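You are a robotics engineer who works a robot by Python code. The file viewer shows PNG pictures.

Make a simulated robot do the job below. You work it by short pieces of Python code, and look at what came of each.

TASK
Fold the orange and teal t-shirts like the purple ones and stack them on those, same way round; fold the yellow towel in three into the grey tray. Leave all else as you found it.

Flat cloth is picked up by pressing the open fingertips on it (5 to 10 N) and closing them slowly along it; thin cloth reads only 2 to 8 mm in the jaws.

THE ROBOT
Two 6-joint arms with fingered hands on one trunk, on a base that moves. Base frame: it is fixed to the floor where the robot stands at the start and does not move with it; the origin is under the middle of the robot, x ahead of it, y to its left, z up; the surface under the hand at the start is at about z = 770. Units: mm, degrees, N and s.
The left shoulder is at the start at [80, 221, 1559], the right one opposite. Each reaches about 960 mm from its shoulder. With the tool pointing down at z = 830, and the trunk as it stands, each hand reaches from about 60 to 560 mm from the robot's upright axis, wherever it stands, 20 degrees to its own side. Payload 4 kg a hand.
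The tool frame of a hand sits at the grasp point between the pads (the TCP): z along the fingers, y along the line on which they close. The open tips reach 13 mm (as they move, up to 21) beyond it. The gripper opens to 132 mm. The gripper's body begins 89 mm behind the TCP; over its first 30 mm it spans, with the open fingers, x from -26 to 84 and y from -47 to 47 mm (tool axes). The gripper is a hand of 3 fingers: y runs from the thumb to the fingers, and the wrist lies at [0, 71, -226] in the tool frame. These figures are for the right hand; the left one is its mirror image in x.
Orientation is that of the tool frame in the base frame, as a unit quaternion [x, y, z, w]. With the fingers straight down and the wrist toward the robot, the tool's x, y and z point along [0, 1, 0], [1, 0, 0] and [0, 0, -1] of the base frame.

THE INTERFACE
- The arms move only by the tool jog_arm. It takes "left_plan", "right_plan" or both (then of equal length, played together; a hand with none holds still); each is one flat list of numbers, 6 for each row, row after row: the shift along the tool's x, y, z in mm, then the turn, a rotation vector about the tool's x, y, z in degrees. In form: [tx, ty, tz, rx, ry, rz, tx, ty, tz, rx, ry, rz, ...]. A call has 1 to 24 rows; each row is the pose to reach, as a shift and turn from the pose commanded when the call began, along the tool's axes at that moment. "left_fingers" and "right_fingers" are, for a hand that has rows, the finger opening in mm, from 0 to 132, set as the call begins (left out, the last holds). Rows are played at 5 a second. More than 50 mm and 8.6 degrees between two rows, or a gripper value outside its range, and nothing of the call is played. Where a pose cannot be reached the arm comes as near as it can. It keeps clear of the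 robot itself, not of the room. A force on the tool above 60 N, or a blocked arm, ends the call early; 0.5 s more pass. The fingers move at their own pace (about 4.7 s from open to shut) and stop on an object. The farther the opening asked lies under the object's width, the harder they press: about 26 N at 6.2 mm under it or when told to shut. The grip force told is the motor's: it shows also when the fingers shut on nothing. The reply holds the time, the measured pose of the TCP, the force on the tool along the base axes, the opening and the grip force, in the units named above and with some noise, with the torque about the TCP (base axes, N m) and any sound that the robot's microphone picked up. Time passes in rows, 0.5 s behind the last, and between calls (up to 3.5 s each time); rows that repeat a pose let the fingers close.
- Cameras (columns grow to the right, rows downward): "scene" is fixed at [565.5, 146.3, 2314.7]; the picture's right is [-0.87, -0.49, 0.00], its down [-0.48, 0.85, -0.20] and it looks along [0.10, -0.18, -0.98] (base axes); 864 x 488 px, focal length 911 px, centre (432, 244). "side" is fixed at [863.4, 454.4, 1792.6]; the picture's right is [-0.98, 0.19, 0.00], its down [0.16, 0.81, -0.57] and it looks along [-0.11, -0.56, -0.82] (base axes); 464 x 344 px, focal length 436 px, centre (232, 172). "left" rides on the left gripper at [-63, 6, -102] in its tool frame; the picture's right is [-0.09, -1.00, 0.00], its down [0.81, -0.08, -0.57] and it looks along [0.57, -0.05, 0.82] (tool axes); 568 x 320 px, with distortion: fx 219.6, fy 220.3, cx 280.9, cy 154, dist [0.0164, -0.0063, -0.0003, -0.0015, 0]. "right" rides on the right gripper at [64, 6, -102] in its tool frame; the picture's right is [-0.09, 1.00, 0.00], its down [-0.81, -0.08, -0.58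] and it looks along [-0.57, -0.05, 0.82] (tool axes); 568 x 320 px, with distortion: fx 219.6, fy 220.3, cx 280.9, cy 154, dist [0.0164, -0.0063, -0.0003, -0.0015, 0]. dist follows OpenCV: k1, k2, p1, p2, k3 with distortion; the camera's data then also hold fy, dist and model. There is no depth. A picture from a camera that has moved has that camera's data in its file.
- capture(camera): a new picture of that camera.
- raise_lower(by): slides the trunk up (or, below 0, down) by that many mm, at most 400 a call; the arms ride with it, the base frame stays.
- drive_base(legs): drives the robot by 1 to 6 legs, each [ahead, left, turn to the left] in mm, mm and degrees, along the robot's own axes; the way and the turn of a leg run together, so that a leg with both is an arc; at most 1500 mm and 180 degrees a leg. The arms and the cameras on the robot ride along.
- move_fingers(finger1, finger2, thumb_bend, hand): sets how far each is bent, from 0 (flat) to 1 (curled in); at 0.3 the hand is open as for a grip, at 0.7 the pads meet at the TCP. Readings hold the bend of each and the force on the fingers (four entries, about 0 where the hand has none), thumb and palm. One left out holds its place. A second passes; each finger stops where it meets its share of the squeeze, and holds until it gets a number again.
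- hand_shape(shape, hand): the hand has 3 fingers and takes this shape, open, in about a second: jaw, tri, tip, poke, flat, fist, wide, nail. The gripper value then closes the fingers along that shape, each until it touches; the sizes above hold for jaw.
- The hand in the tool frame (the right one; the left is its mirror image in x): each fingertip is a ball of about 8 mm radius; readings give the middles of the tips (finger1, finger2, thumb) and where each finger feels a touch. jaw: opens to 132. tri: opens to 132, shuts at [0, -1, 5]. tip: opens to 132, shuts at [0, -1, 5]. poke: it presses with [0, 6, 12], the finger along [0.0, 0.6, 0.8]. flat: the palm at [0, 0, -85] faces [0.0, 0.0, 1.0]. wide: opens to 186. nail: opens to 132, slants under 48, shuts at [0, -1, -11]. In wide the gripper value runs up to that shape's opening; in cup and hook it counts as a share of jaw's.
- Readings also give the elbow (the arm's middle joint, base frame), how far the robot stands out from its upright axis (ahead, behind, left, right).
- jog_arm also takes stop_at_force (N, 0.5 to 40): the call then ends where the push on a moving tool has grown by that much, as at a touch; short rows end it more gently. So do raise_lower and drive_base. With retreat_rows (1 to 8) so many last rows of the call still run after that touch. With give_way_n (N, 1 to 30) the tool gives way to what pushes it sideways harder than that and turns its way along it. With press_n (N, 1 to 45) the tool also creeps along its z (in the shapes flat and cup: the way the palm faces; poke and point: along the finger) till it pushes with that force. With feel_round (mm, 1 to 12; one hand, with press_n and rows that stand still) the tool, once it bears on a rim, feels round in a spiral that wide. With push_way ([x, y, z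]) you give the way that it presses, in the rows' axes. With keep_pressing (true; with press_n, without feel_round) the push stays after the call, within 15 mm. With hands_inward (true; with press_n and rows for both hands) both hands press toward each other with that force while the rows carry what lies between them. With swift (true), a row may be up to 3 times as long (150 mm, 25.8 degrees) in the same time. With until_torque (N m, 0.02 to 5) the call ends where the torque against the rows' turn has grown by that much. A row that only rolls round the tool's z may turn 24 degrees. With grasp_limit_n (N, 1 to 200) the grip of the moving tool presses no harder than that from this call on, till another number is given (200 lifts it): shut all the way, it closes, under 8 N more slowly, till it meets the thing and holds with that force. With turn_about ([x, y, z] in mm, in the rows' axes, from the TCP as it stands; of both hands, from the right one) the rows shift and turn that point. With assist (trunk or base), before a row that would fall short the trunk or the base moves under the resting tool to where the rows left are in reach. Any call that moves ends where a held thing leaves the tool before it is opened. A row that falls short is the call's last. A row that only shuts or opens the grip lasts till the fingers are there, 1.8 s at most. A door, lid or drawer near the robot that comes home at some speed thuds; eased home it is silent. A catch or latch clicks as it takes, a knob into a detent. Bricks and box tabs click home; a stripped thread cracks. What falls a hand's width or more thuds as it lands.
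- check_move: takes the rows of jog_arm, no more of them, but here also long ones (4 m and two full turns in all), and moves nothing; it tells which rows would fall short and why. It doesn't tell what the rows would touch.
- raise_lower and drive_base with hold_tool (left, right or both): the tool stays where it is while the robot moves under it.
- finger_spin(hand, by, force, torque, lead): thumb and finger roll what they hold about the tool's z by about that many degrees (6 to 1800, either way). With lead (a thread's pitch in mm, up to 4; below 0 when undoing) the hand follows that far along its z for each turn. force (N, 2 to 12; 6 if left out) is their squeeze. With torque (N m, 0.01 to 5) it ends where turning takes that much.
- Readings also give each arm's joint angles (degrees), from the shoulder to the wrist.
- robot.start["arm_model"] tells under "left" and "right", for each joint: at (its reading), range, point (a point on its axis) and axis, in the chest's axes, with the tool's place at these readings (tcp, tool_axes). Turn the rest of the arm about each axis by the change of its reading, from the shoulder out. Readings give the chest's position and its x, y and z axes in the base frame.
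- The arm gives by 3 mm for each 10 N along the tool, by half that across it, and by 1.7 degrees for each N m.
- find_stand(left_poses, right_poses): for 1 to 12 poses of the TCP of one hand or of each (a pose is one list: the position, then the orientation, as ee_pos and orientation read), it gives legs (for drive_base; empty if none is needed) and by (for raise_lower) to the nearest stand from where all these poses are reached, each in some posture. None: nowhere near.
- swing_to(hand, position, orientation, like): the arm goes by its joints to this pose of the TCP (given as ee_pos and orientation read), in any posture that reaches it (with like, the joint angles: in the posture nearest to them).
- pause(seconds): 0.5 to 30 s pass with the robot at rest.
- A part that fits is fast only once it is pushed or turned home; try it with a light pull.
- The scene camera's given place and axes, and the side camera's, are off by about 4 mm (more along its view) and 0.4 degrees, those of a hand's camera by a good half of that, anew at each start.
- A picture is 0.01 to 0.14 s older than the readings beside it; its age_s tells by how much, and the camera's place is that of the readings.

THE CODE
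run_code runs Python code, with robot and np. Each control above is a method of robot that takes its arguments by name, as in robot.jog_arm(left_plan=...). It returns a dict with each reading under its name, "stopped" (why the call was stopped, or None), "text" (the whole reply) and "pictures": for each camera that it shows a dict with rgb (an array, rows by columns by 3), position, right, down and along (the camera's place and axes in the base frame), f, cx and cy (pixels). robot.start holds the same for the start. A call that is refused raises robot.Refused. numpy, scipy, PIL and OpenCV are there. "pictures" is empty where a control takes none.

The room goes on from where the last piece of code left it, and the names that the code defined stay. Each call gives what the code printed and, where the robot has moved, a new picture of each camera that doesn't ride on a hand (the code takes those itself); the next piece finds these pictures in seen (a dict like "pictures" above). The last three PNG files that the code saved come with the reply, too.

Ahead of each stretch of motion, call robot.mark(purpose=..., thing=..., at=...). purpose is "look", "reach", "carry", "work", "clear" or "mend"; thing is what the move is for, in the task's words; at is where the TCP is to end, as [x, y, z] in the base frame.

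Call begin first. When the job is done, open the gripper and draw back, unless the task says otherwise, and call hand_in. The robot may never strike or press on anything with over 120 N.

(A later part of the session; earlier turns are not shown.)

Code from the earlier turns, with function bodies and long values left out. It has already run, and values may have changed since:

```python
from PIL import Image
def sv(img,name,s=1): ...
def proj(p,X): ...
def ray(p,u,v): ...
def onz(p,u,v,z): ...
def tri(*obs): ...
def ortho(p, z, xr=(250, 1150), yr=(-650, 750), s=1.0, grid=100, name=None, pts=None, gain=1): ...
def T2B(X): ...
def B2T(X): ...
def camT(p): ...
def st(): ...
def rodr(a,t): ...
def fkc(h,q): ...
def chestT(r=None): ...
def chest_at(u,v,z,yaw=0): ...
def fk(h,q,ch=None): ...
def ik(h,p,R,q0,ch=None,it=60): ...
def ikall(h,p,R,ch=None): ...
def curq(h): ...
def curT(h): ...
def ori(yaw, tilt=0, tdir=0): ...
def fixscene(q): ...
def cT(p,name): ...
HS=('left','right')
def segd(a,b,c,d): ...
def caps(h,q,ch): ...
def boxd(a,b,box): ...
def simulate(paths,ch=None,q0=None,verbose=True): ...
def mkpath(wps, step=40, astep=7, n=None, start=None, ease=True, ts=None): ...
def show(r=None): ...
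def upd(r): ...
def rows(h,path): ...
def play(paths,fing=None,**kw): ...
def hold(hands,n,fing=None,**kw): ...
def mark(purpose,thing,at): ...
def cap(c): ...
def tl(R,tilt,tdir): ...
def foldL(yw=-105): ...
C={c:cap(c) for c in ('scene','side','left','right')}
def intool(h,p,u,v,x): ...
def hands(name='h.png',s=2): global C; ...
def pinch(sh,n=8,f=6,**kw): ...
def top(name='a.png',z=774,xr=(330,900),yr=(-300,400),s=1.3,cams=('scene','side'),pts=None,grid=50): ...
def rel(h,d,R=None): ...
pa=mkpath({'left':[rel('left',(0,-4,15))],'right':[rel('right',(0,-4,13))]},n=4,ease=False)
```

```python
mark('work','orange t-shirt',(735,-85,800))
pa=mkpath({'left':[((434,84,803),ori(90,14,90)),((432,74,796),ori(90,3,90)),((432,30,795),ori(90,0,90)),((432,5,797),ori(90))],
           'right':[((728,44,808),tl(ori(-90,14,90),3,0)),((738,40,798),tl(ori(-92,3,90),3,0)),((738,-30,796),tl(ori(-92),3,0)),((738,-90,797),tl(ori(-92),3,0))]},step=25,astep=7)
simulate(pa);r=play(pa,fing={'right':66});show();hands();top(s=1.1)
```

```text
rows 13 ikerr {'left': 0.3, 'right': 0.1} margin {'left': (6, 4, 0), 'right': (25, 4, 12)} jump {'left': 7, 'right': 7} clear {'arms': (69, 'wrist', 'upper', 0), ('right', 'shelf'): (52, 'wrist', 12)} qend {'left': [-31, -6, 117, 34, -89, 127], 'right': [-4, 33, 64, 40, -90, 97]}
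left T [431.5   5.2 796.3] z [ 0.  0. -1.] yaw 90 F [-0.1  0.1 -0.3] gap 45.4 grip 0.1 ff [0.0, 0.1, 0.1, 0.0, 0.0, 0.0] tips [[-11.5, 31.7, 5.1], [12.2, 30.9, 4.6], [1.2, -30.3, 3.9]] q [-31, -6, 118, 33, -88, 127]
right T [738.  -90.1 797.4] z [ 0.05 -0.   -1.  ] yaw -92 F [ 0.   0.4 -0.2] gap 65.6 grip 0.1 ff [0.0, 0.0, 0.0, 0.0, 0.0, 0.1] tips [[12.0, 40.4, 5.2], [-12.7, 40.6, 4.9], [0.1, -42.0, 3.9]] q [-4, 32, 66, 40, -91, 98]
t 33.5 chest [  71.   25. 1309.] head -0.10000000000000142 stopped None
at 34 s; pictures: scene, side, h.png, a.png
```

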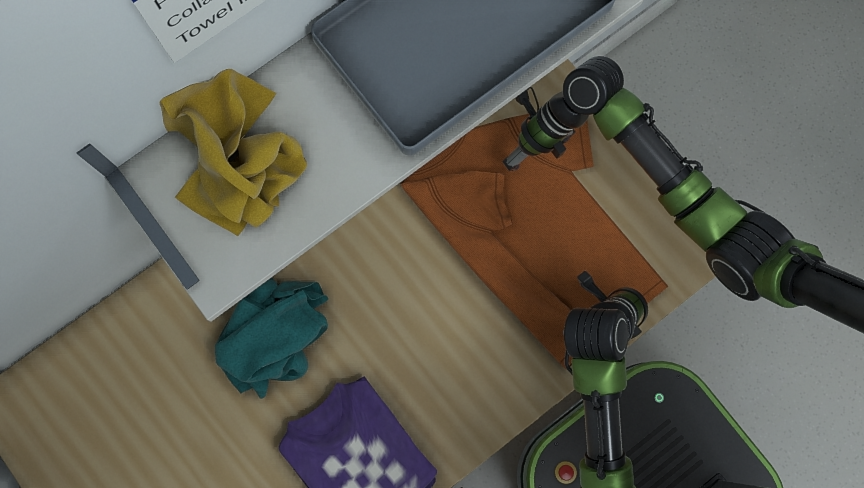

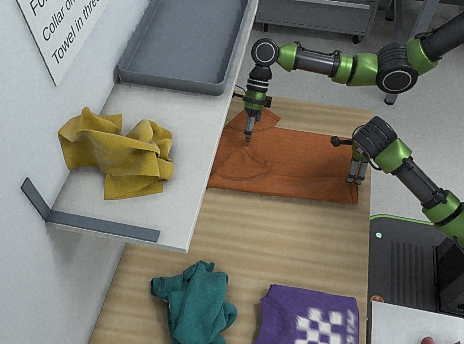

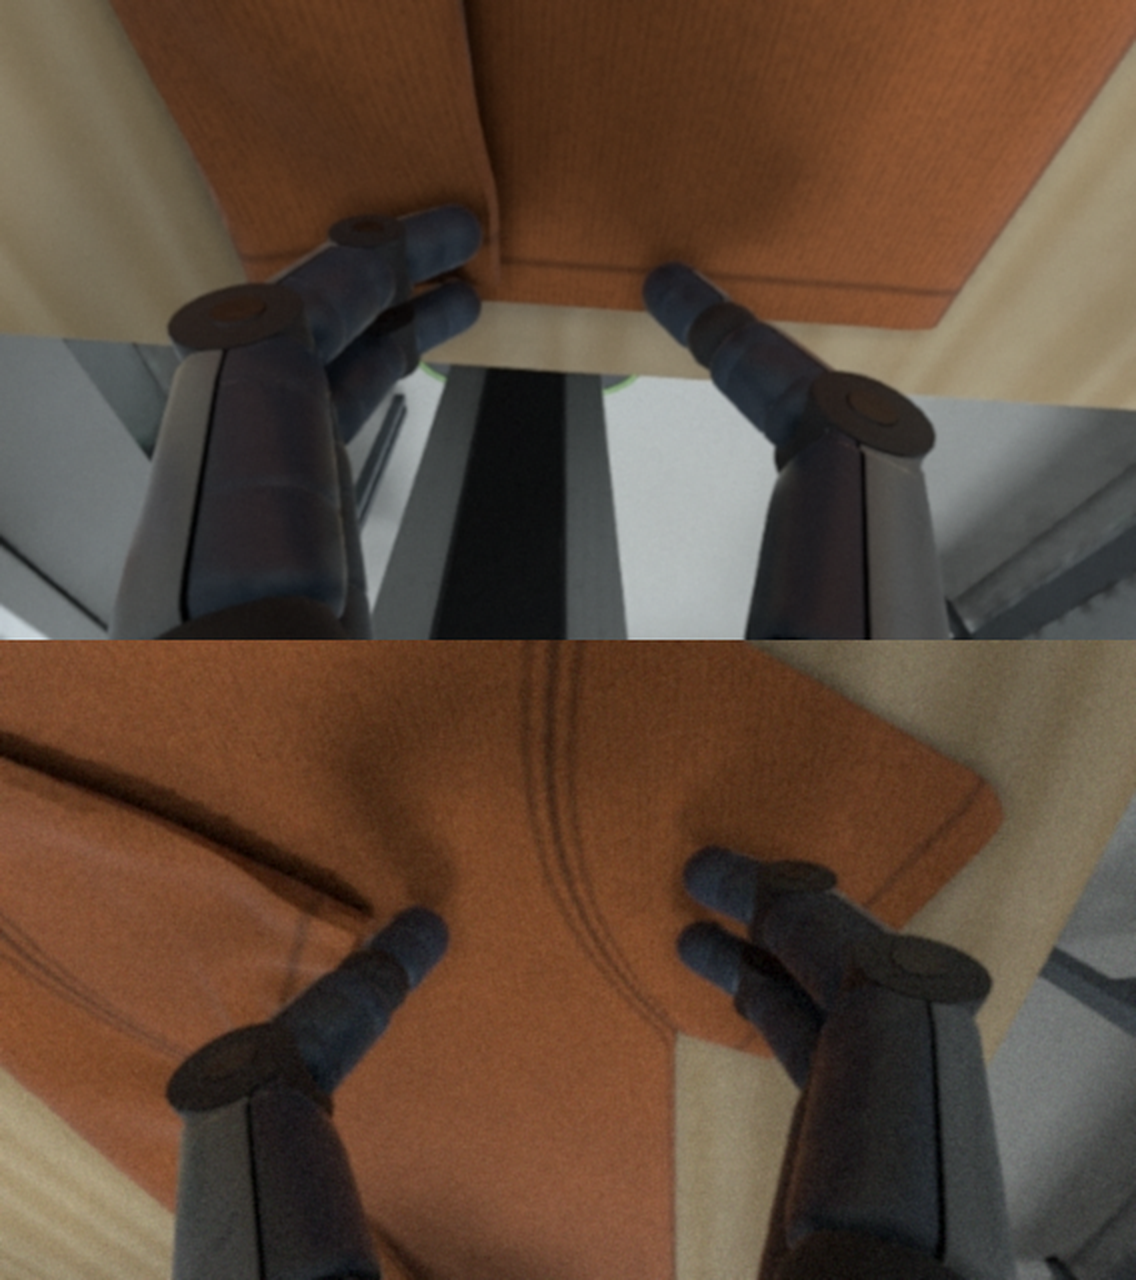

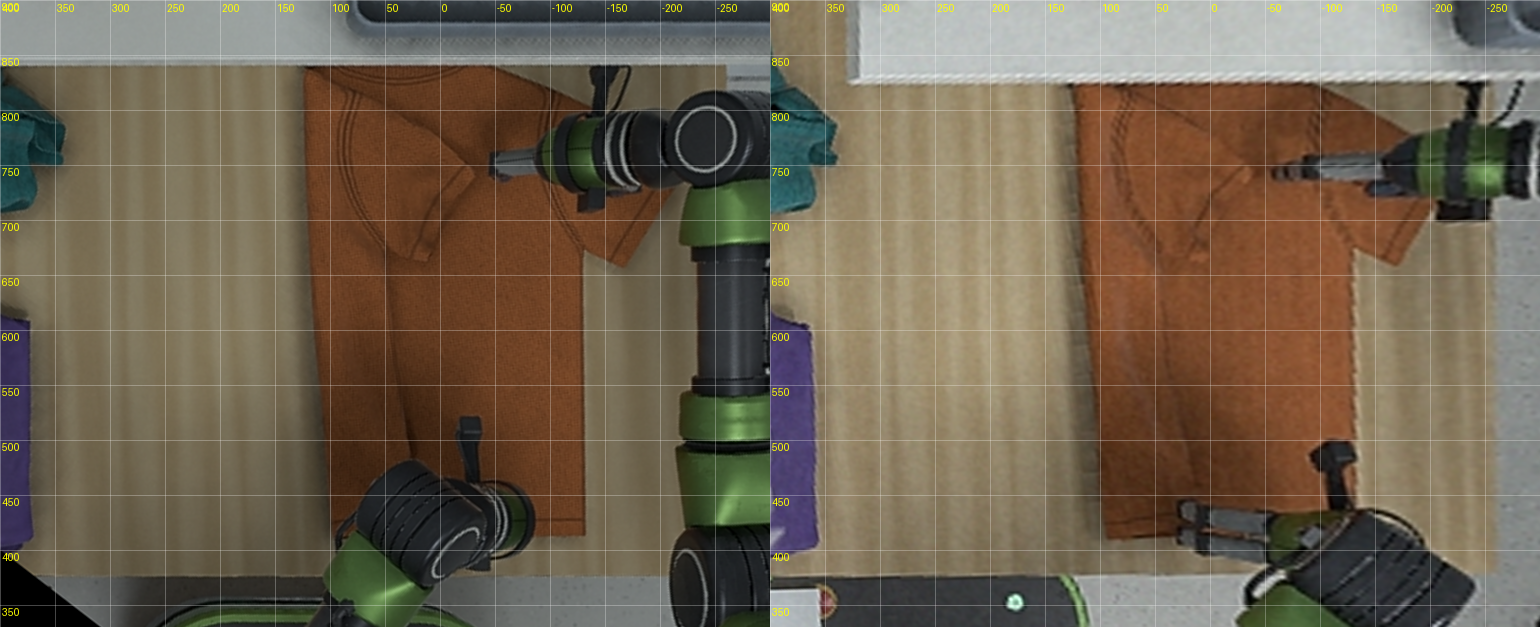

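```python
mark('mend','orange t-shirt',(432,48,796))
pa=mkpath({'left':[((432,8,795.5),ori(90,10,-90)),((432,46,795.5),ori(90,10,-90)),((436,52,825),ori(90,5,-90))]},step=12)
simulate(pa);r=play(pa);show();hands();top(s=1.1)
```

```text
rows 9 ikerr {'left': 0.1} margin {'left': (20, 4, 8)} jump {'left': 6} clear {('right', 'shelf'): (50, 'wrist', 0)} qend {'left': [-20, -9, 124, 42, -95, 121]}
left T [436.1  51.9 825.3] z [ 0.   -0.09 -1.  ] yaw 90 F [-0.1  0.4 -0.9] gap 45.4 grip 0.2 ff [0.1, 0.0, 0.1, 0.0, 0.1, 0.0] tips [[-11.5, 31.7, 5.1], [12.2, 30.9, 4.6], [1.2, -30.3, 3.9]] q [-20, -9, 124, 42, -94, 121]
right T [738.  -90.  797.5] z [ 0.05 -0.   -1.  ] yaw -92 F [-0.1  0.3 -0.4] gap 65.6 grip 0.1 ff [0.0, 0.1, 0.1, 0.0, 0.0, 0.1] tips [[12.0, 40.4, 5.2], [-12.7, 40.6, 4.9], [0.1, -42.0, 3.9]] q [-4, 32, 66, 40, -91, 98]
t 35.8 chest [  71.   26. 1309.] head -0.10000000000000142 stopped None
at 36 s; pictures: scene, side, h.png, a.png
```

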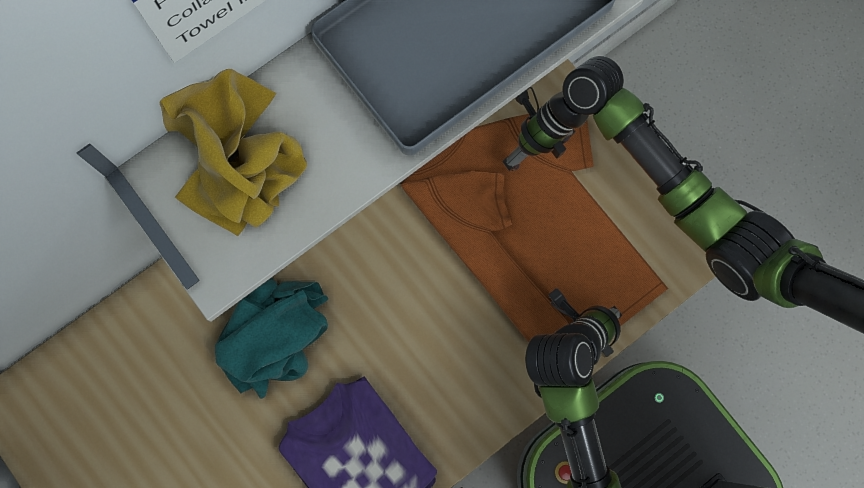

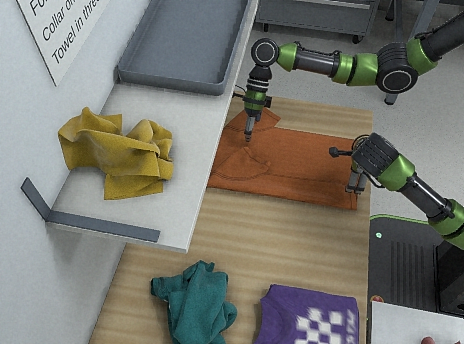

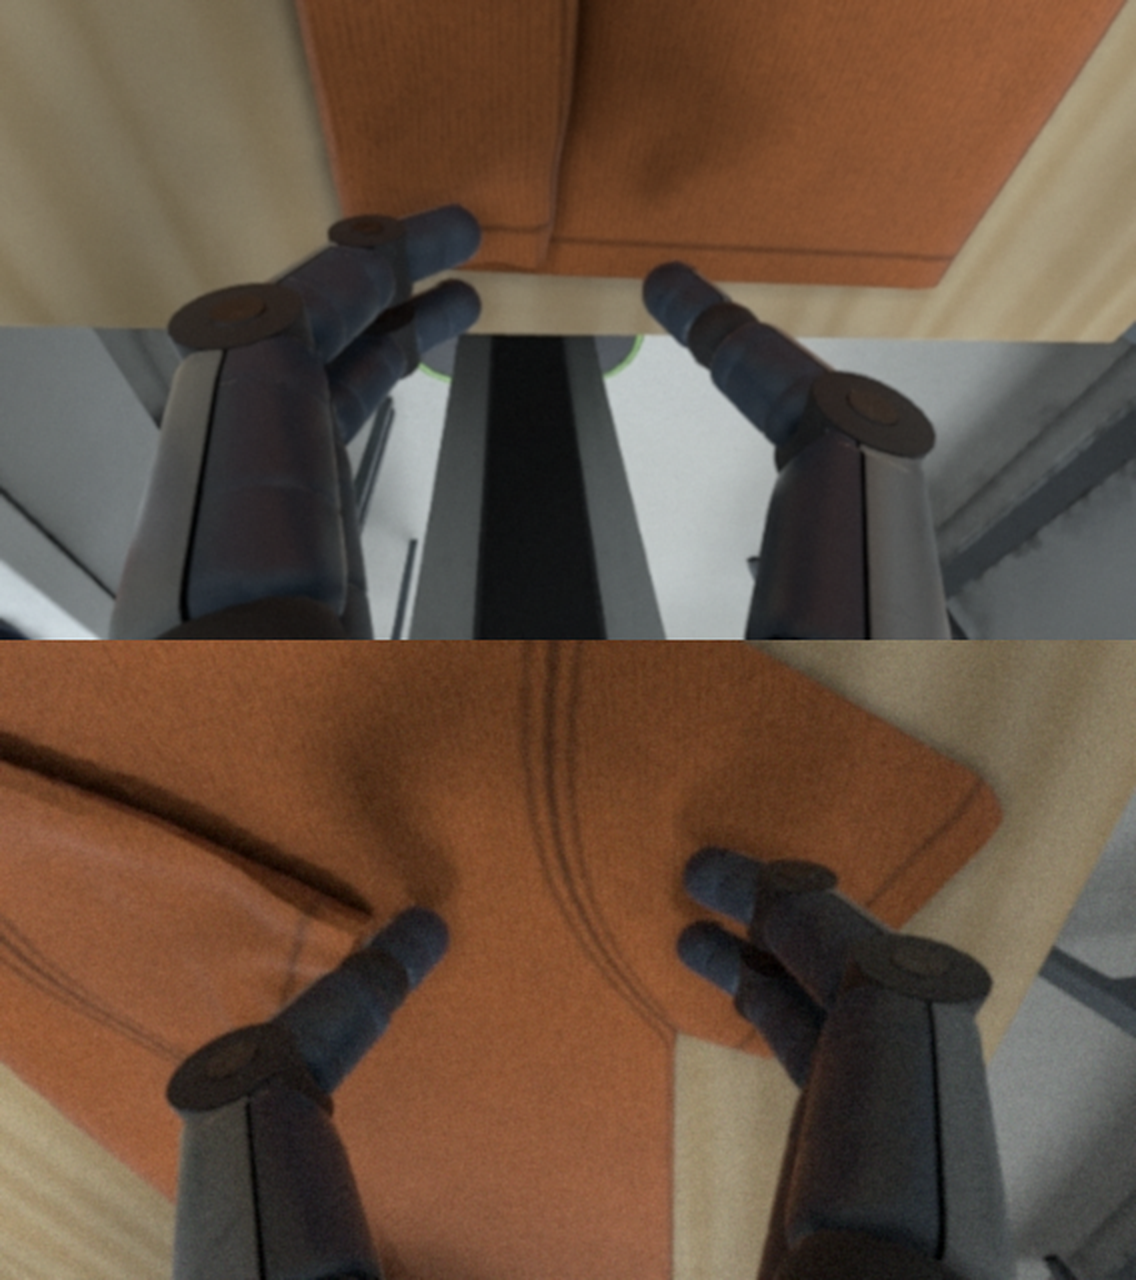

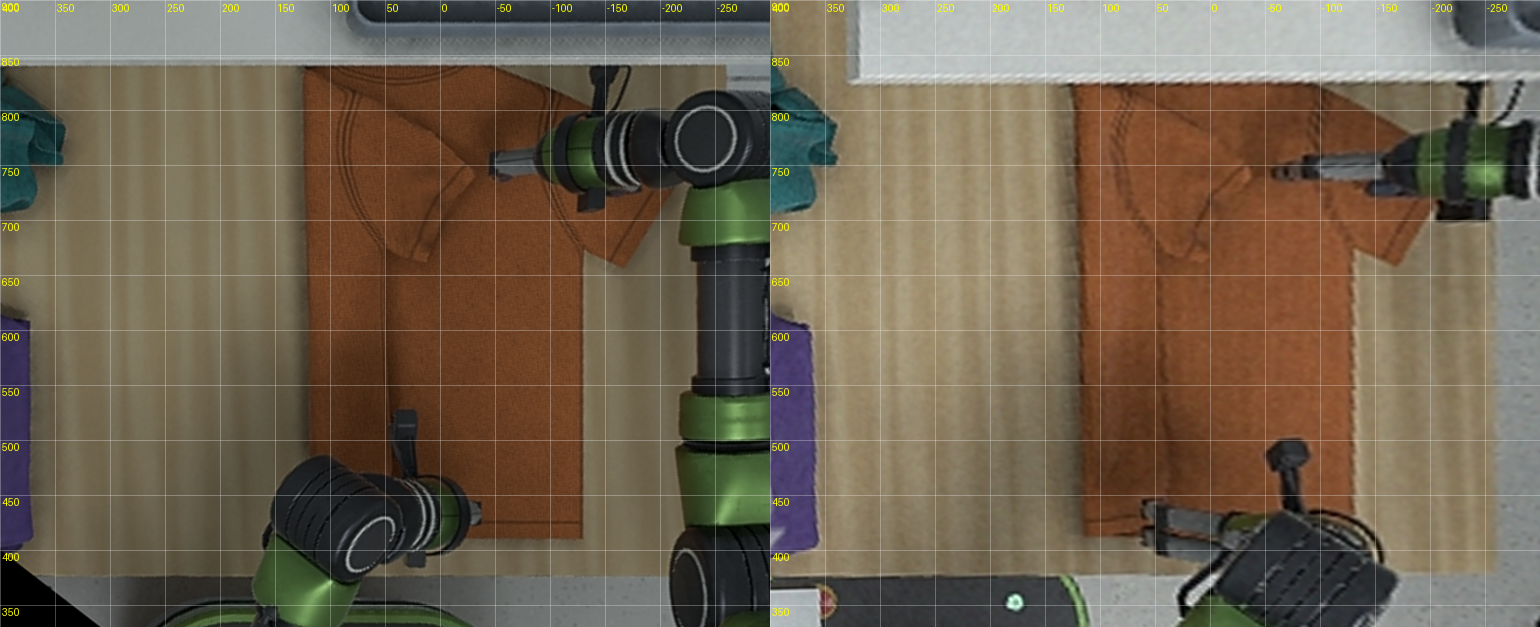

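```python
print(onz(C['left'],935/2,289/2,773),onz(C['right'],1003/2,(815-640)/2,773),onz(C['right'],672/2,(1035-640)/2,773))
mark('reach','orange t-shirt',(718,-172,786))
pa=mkpath({'left':[((520,70,840),ori(92,5,0)),((650,10,835),ori(98,7,0)),((705,-140,815),ori(103,5,0)),((718,-172,791),ori(103,3,13))],
           'right':[((670,-125,830),ori(-92,5,0)),((540,-130,835),ori(-90,3,0)),((445,-110,810),ori(-90,2,0)),((435,-103,791),ori(-90))]})
q,e,m,w=simulate(pa)
if max(e.values())<3 and w.get('arms',(99,))[0]>20:
    r=play(pa,fing={'left':36,'right':27})
    r=hold(HS,4,press_n=6);show();hands()
```

```text
[ 406.73959197 -128.91069144  773.        ] [ 743.82576181 -220.73678179  773.        ] [ 668.31651665 -125.34737215  773.        ]
 rows 13 ikerr {'left': 0.2, 'right': 0.2} margin {'left': (18, 4, 1), 'right': (6, 4, 6)} jump {'left': 14, 'right': 9} clear {('right', 'shelf'): (48, 'wrist', 0), 'arms': (72, 'hand', 'hand', 5)} qend {'left': [-33, 51, 31, 31, -54, 122], 'right': [-5, -12, 122, 41, -103, 106]}
left T [ 718.3 -172.8  785.4] z [ 0.05  0.01 -1.  ] yaw 103 F [-0.8  0.8  6.9] gap 36.0 grip 0.0 ff [0.1, 0.1, 0.0, 0.0, 0.0, 0.0] tips [[-11.8, 25.9, 5.6], [12.2, 26.2, 4.9], [-0.5, -26.0, 3.5]] q [-33, 50, 31, 31, -53, 122]
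right T [ 434.2 -102.7  785.6] z [ 0.  0. -1.] yaw -90 F [ 0.2 -0.4  6.2] gap 27.2 grip 0.1 ff [0.0, 0.1, 0.1, 0.1, 0.0, 0.0] tips [[12.9, 21.6, 4.8], [-12.0, 22.0, 5.2], [-0.4, -22.5, 4.0]] q [-5, -13, 122, 41, -102, 106]
t 40.8 chest [  69.   25. 1309.] head -0.10000000000000142 stopped None
at 41 s; pictures: scene, side, h.png
```

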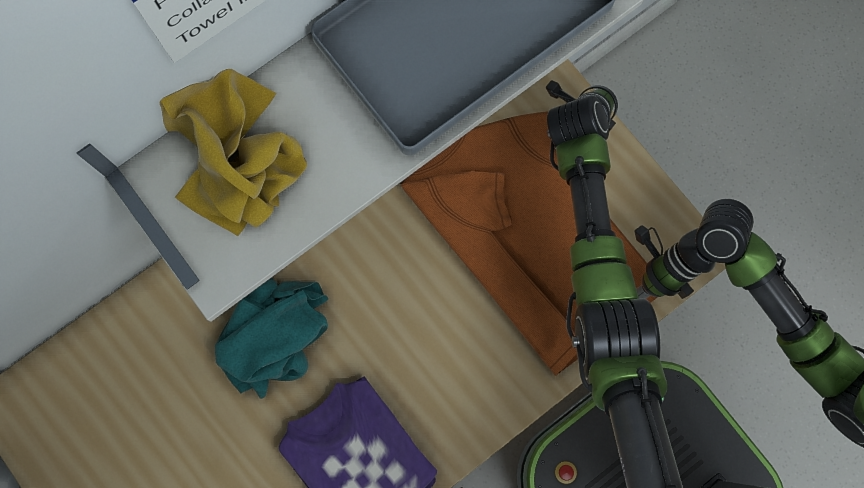

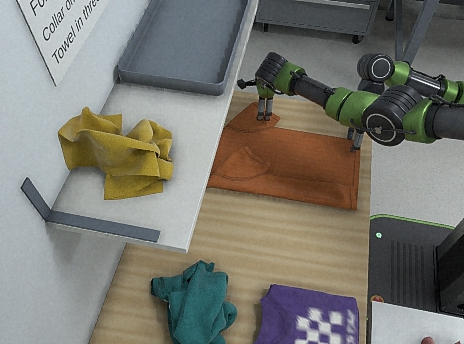

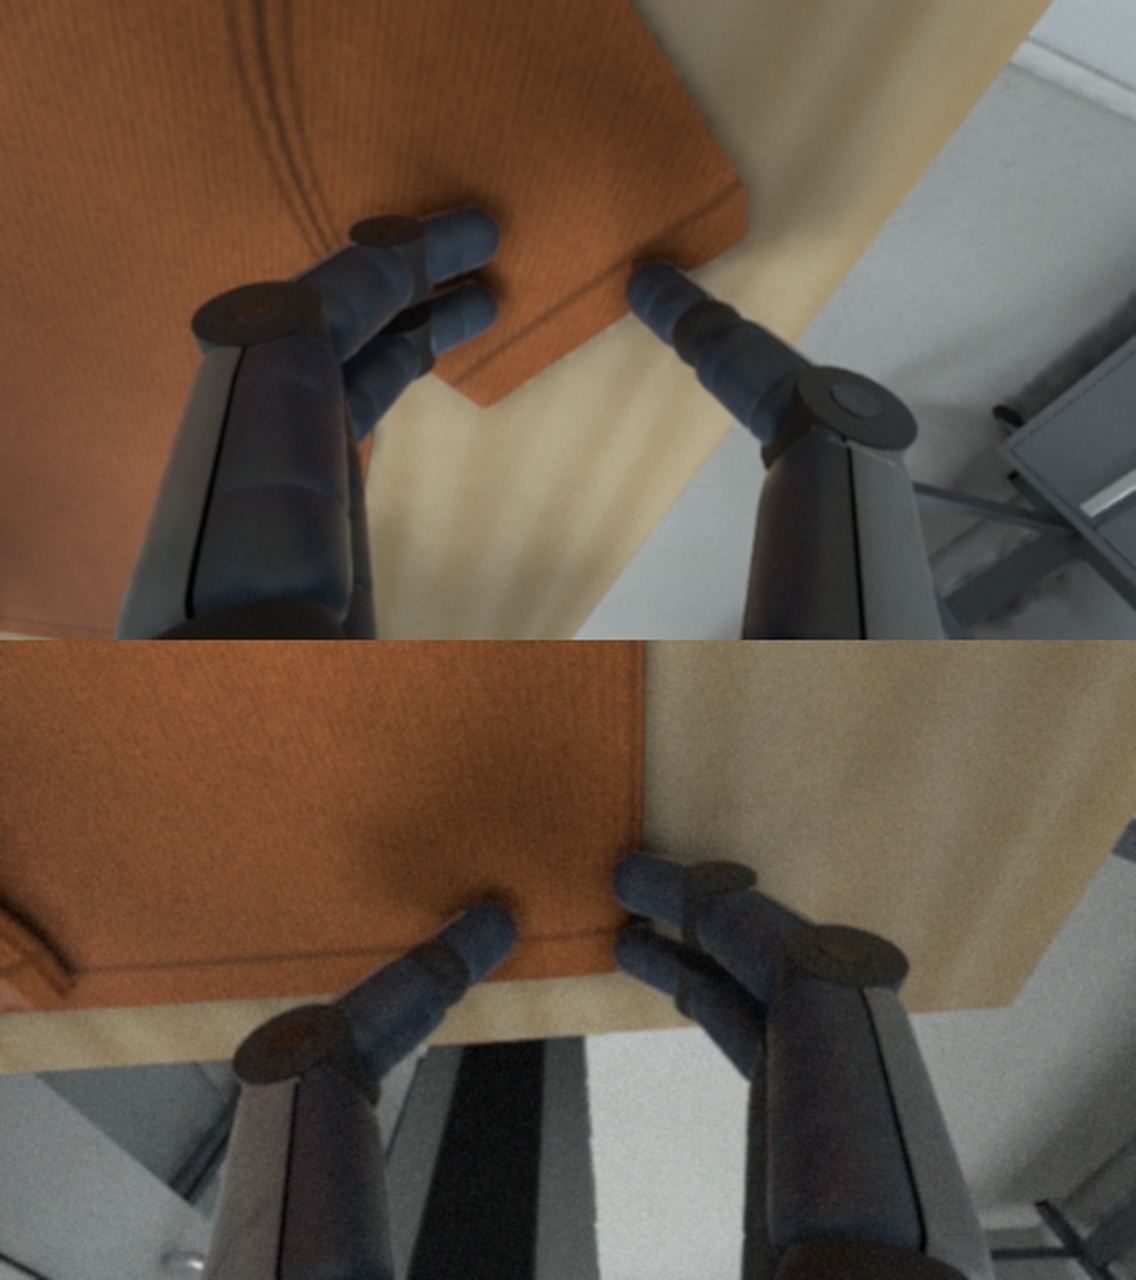

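```python
r=pinch({'left':19,'right':-13});show()
mark('work','orange t-shirt',(718,29,800))
pa=mkpath({'left':[((716,-138,828),tl(ori(101,0),8,0)),((718,-70,868),tl(ori(98,10,-90),11,0))],
           'right':[((435,-83,805),ori(-90,3,0)),((435,-65,818),tl(ori(-90,10,-90),6,0))]},step=30)
simulate(pa);r=play(pa);show();hands();top(s=1.1)
```

```text
left T [ 714.4 -152.9  785.9] z [ 0.05  0.01 -1.  ] yaw 103 F [0.  0.7 5.6] gap 0.0 grip 25.8 ff [0.0, 0.0, 0.0, 0.0, 0.0, 0.0] tips [[-11.4, 2.9, 6.1], [11.7, 3.4, 5.7], [0.7, -11.3, 4.1]] q [-32, 45, 41, 30, -58, 124]
right T [435.1 -89.4 785.8] z [ 0.  0. -1.] yaw -90 F [-0.1 -0.2  4.1] gap 0.0 grip 26.3 ff [0.0, 0.1, 0.0, 0.0, 0.0, 0.1] tips [[12.0, 4.4, 5.3], [-12.5, 3.6, 4.7], [0.3, -5.6, 4.0]] q [-7, -13, 122, 40, -100, 108]
t 43.1 chest [  69.   25. 1309.] head -0.10000000000000142 stopped None
 rows 6 ikerr {'left': 0.1, 'right': 0.2} margin {'left': (41, 4, 5), 'right': (15, 4, 0)} jump {'left': 9, 'right': 5} clear {'arms': (61, 'fore', 'hand', 2), ('left', 'shelf'): (47, 'wrist', 5)} qend {'left': [-21, 31, 76, 41, -74, 116], 'right': [-21, -12, 128, 26, -98, 117]}
left T [717.2 -70.  864.4] z [ 0.19 -0.17 -0.97] yaw 96 F [ 0.1 -0.3 -0.1] gap 0.0 grip 26.0 ff [0.0, 0.1, 0.0, 0.1, 0.0, 0.1] tips [[-12.9, 4.0, 5.4], [11.7, 3.4, 5.7], [-0.4, -8.7, 4.0]] q [-22, 30, 78, 41, -74, 116]
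right T [434.8 -65.3 816.7] z [ 0.1  -0.17 -0.98] yaw -91 F [ 0.1 -0.1 -0.7] gap 0.0 grip 25.7 ff [0.1, 0.0, 0.1, 0.0, 0.0, 0.1] tips [[12.0, 4.4, 5.3], [-12.5, 3.6, 4.7], [0.3, -5.6, 4.0]] q [-21, -12, 128, 26, -98, 117]
t 45.0 chest [  71.   25. 1309.] head -0.10000000000000142 stopped None
at 45 s; pictures: scene, side, h.png, a.png
```

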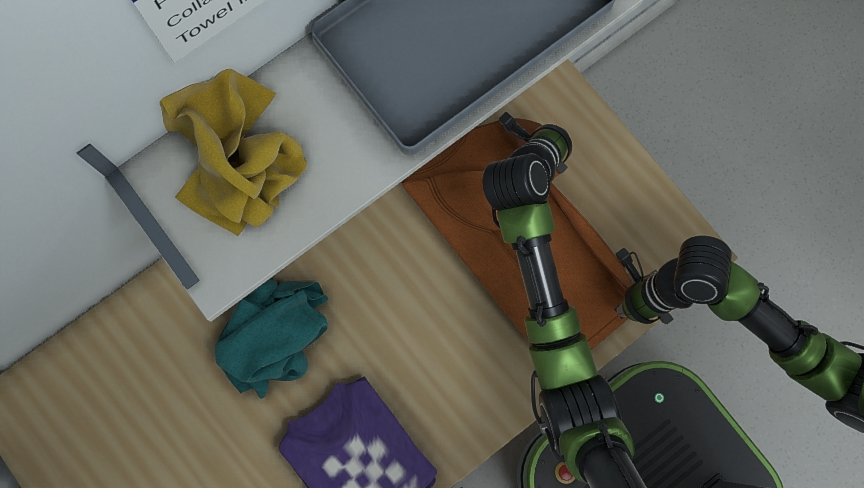

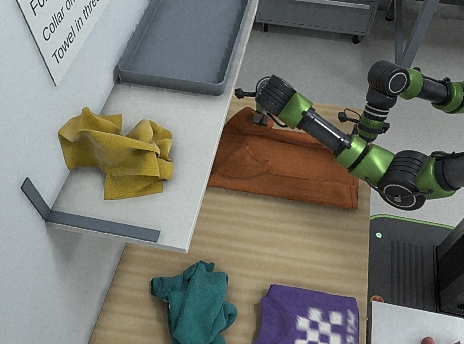

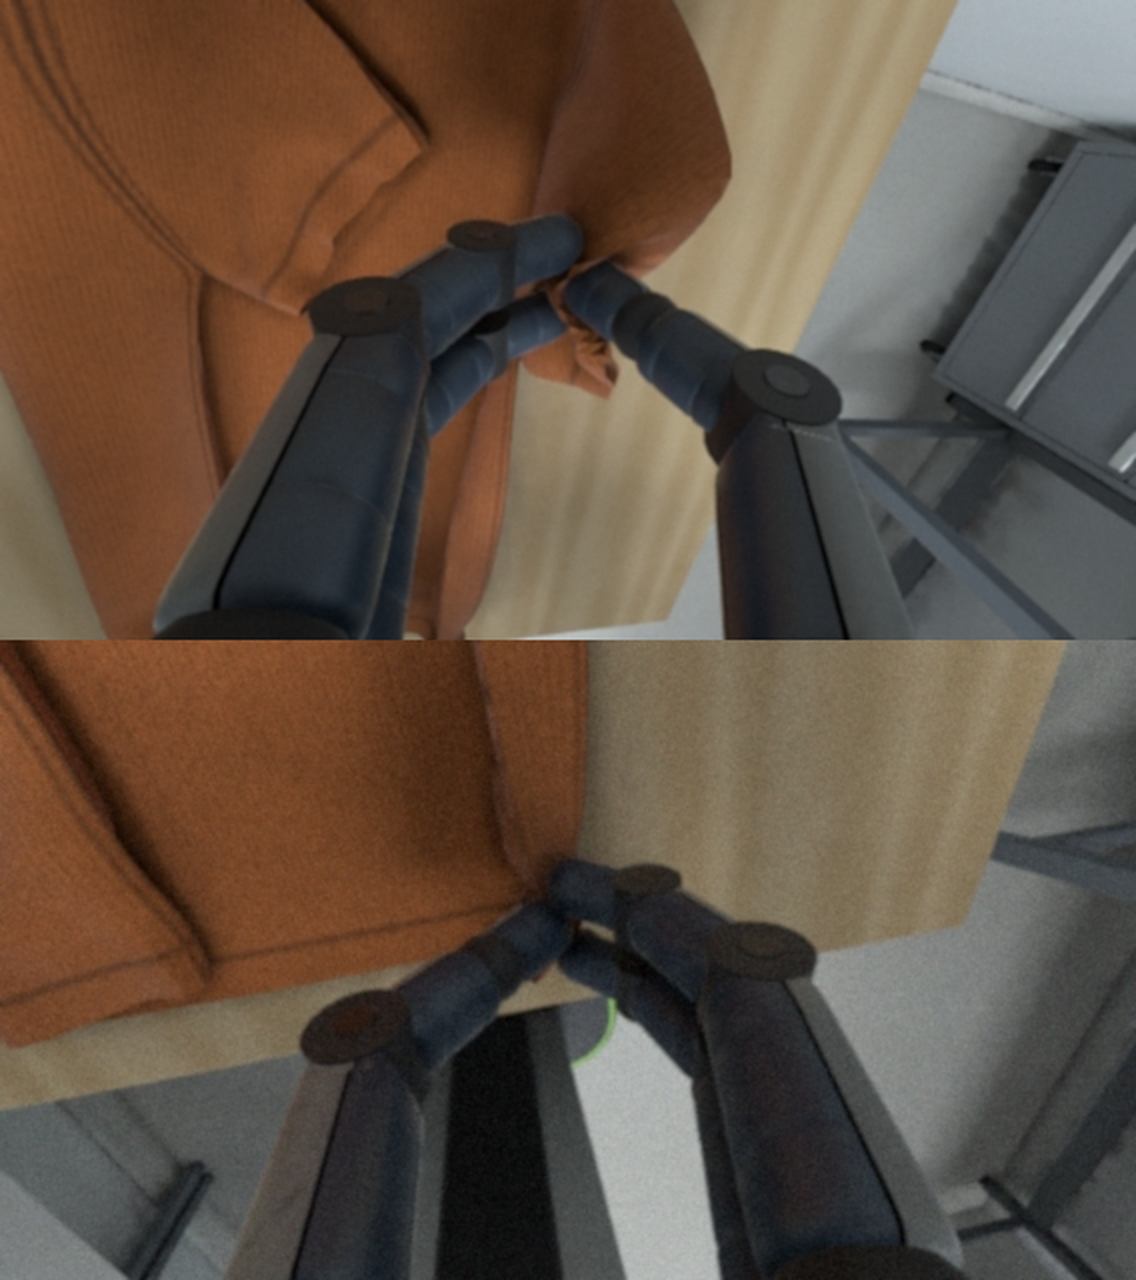

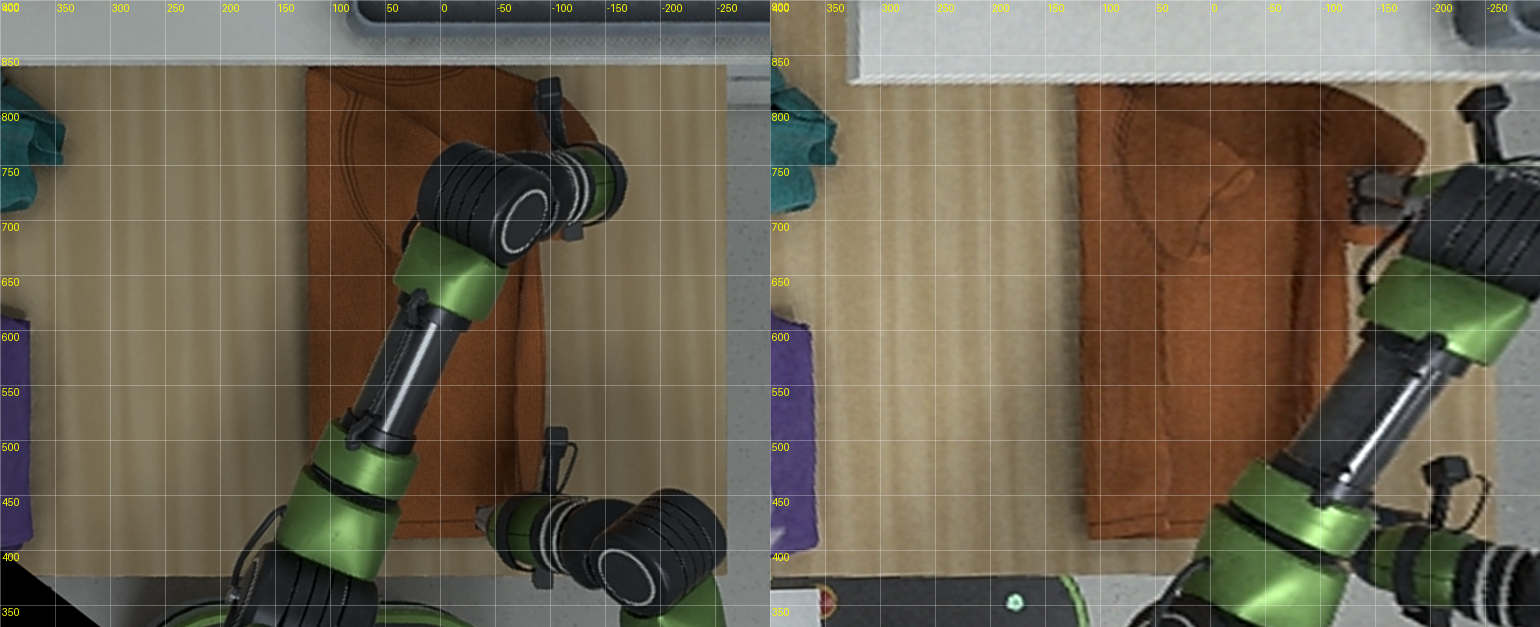

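```python
pa=mkpath({'left':[((718,-8,846),tl(ori(93,27,-90),9,0)),((718,24,805),tl(ori(90,42,-90),3,0))],
           'right':[((435,-51,810),tl(ori(-90,27,-90),6,0)),((435,-41,796),tl(ori(-90,42,-90),4,0))]},step=30,astep=6)
simulate(pa);r=play(pa)
pa=mkpath({'left':[rel('left',(0,4,13))],'right':[rel('right',(0,4,15))]},n=4,ease=False)
r=play(pa,fing={'left':45,'right':45});show();hands();top(s=1.1)
```

```text
rows 8 ikerr {'left': 0.0, 'right': 0.3} margin {'left': (28, 4, 7), 'right': (8, 4, 6)} jump {'left': 7, 'right': 5} clear {('left', 'shelf'): (51, 'wrist', 0), 'arms': (61, 'upper', 'wrist', 7)} qend {'left': [-2, 32, 49, 82, -87, 79], 'right': [-43, 0, 109, -4, -107, 131]}
left T [718.8  27.1 818.3] z [ 0.04 -0.66 -0.75] yaw 87 F [-1.3  0.5 -0.8] gap 45.4 grip 0.1 ff [0.0, 0.0, 0.1, 0.0, 0.0, 0.0] tips [[-12.0, 30.9, 4.2], [12.6, 31.0, 5.0], [-0.4, -31.9, 4.3]] q [-2, 31, 54, 82, -88, 83]
right T [435.  -37.7 809.2] z [ 0.05 -0.67 -0.74] yaw -94 F [-0.9  0.6 -1.5] gap 46.2 grip 0.0 ff [0.0, 0.0, 0.0, 0.0, 0.0, 0.1] tips [[11.7, 29.7, 3.8], [-12.1, 30.9, 4.8], [0.2, -31.8, 3.7]] q [-44, 0, 111, -5, -110, 132]
t 53.9 chest [  71.   26. 1309.] head -0.10000000000000142 stopped None
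at 54 s; pictures: scene, side, h.png, a.png
```

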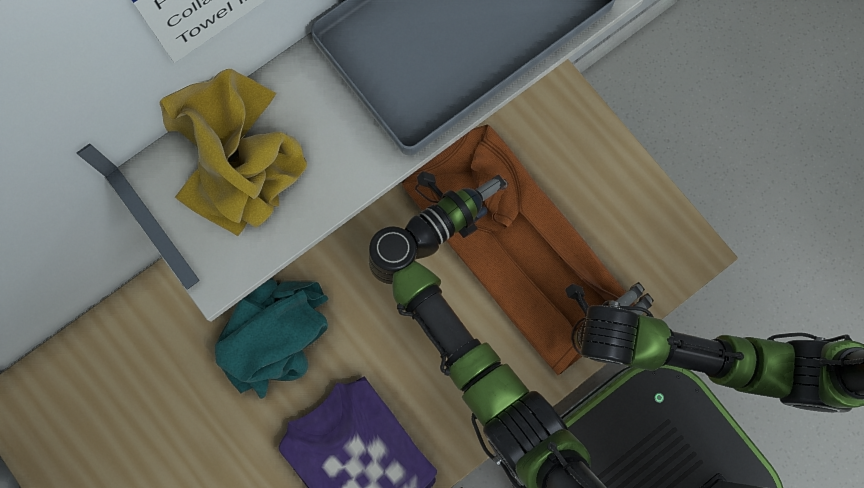

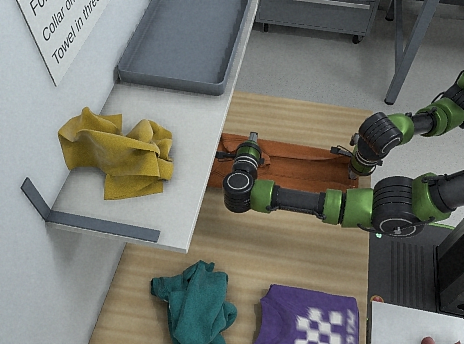

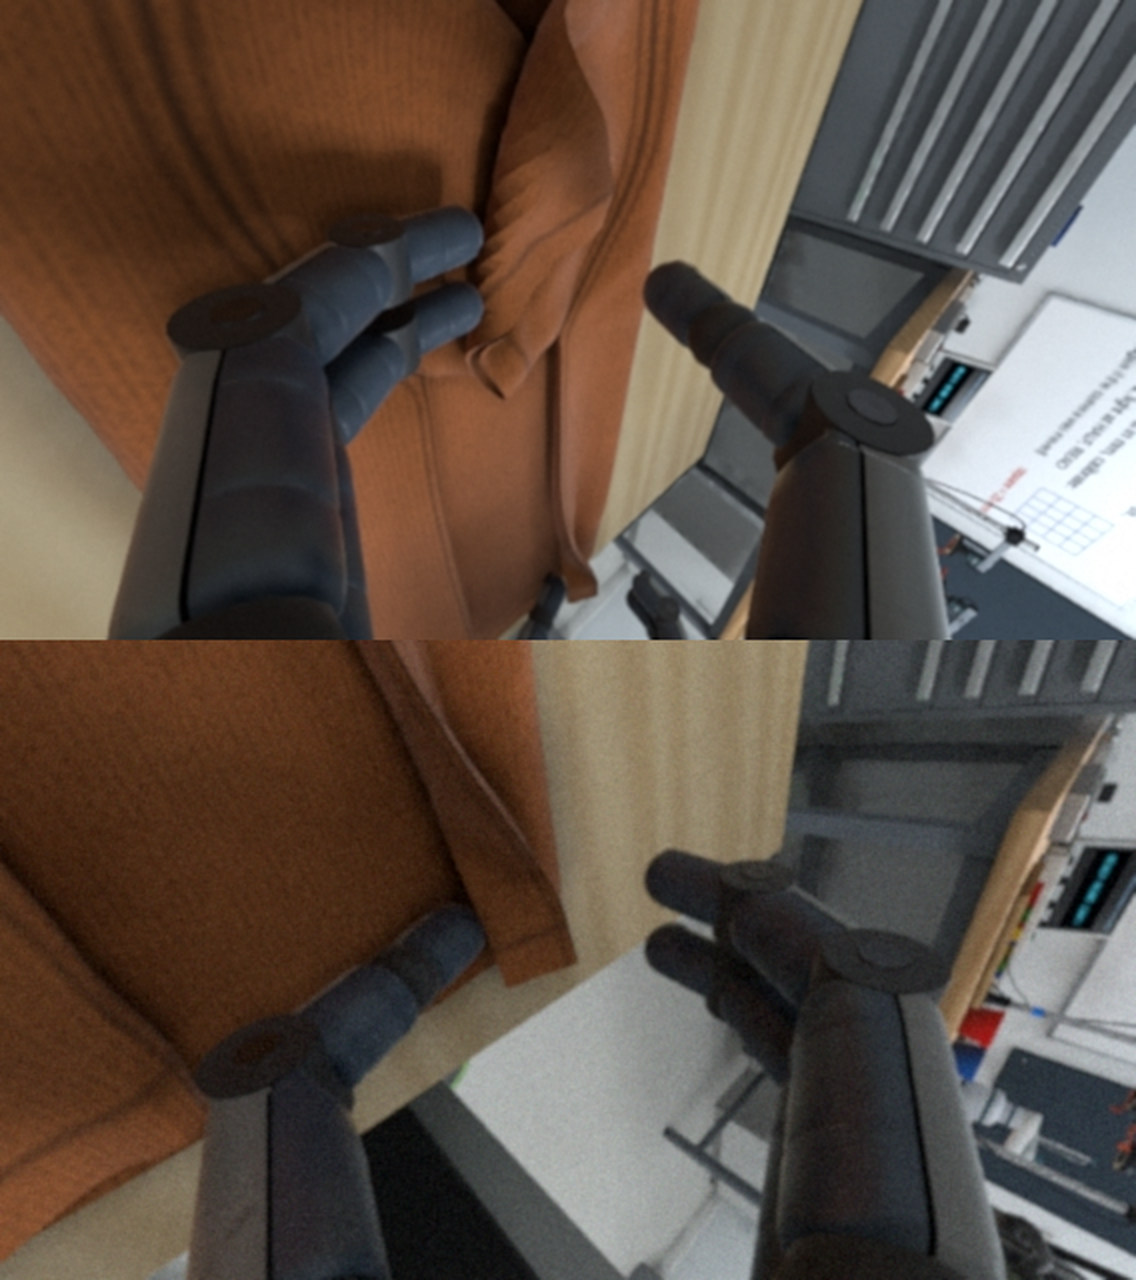

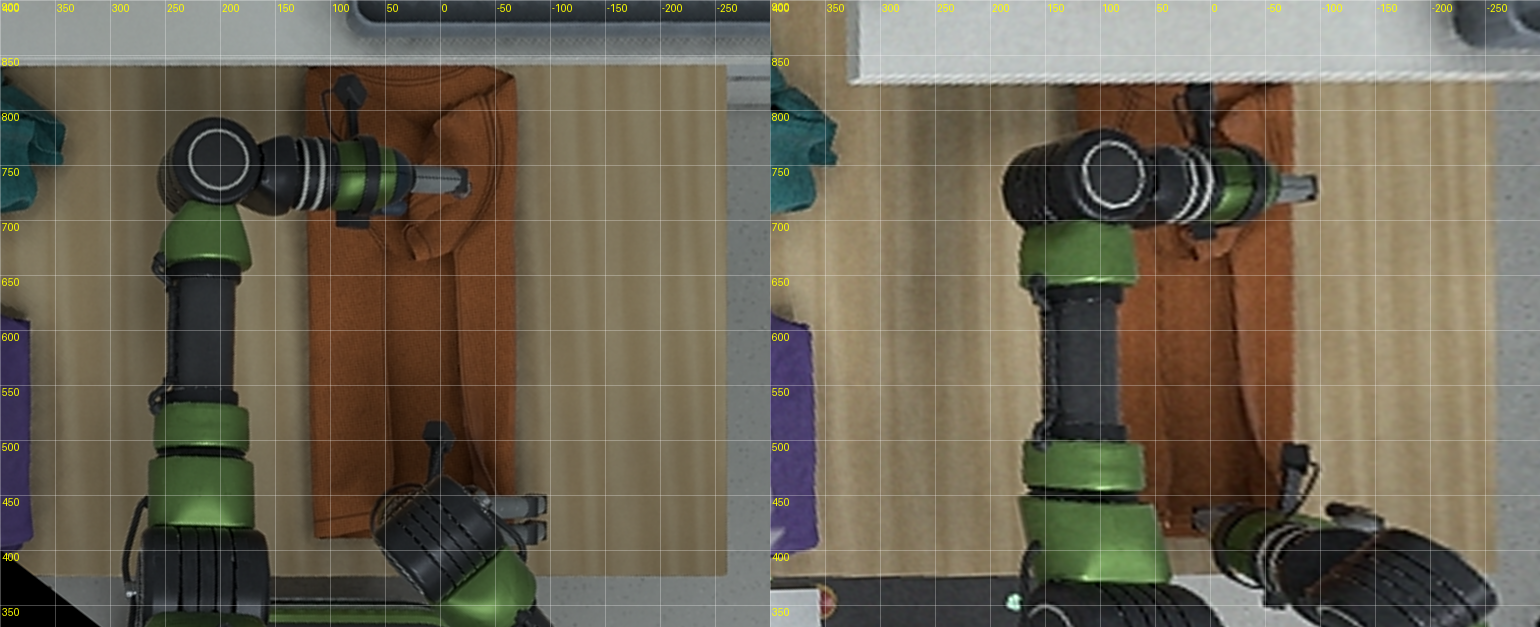

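```python
mark('work','orange t-shirt',(740,145,805))
pa=mkpath({'right':[((432,-47,805),ori(-90,18,-90)),((431,-56,796),ori(-90,3,-90)),((431,-10,796),ori(-90,3,90)),((431,20,798.5),ori(-90,5,90))],
           'left':[((728,18,813),tl(ori(90,17,-90),3,0)),((740,10,803),tl(ori(92,3,-90),3,0)),((740,80,801),tl(ori(92,2,-90),3,0)),((740,142,803),tl(ori(92),3,0))]},step=25,astep=7)
simulate(pa);r=play(pa,fing={'left':66});show();hands();top(s=1.1)
```

```text
rows 13 ikerr {'right': 0.2, 'left': 0.1} margin {'right': (6, 4, 0), 'left': (24, 4, 12)} jump {'right': 7, 'left': 7} clear {'arms': (70, 'upper', 'wrist', 0), ('left', 'shelf'): (46, 'wrist', 12)} qend {'right': [-24, -9, 119, 40, -89, 121], 'left': [-3, 33, 65, 40, -91, 98]}
left T [739.5 141.7 802.6] z [ 0.05 -0.01 -1.  ] yaw 92 F [ 0.3 -0.1  0. ] gap 65.5 grip 0.1 ff [0.1, 0.1, 0.0, 0.1, 0.0, 0.1] tips [[-11.9, 40.3, 5.0], [11.1, 41.9, 5.1], [0.1, -42.0, 4.3]] q [-3, 32, 67, 40, -92, 98]
right T [431.   20.6 799.1] z [ 0.    0.08 -1.  ] yaw -90 F [-0.5 -0.6  0.5] gap 46.2 grip 0.0 ff [0.0, 0.0, 0.0, 0.0, 0.0, 0.0] tips [[12.3, 30.5, 4.5], [-12.1, 30.9, 4.8], [0.2, -31.8, 3.7]] q [-24, -10, 120, 40, -89, 121]
t 57.0 chest [  71.   26. 1309.] head -0.10000000000000142 stopped None
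at 57 s; pictures: scene, side, h.png, a.png
```

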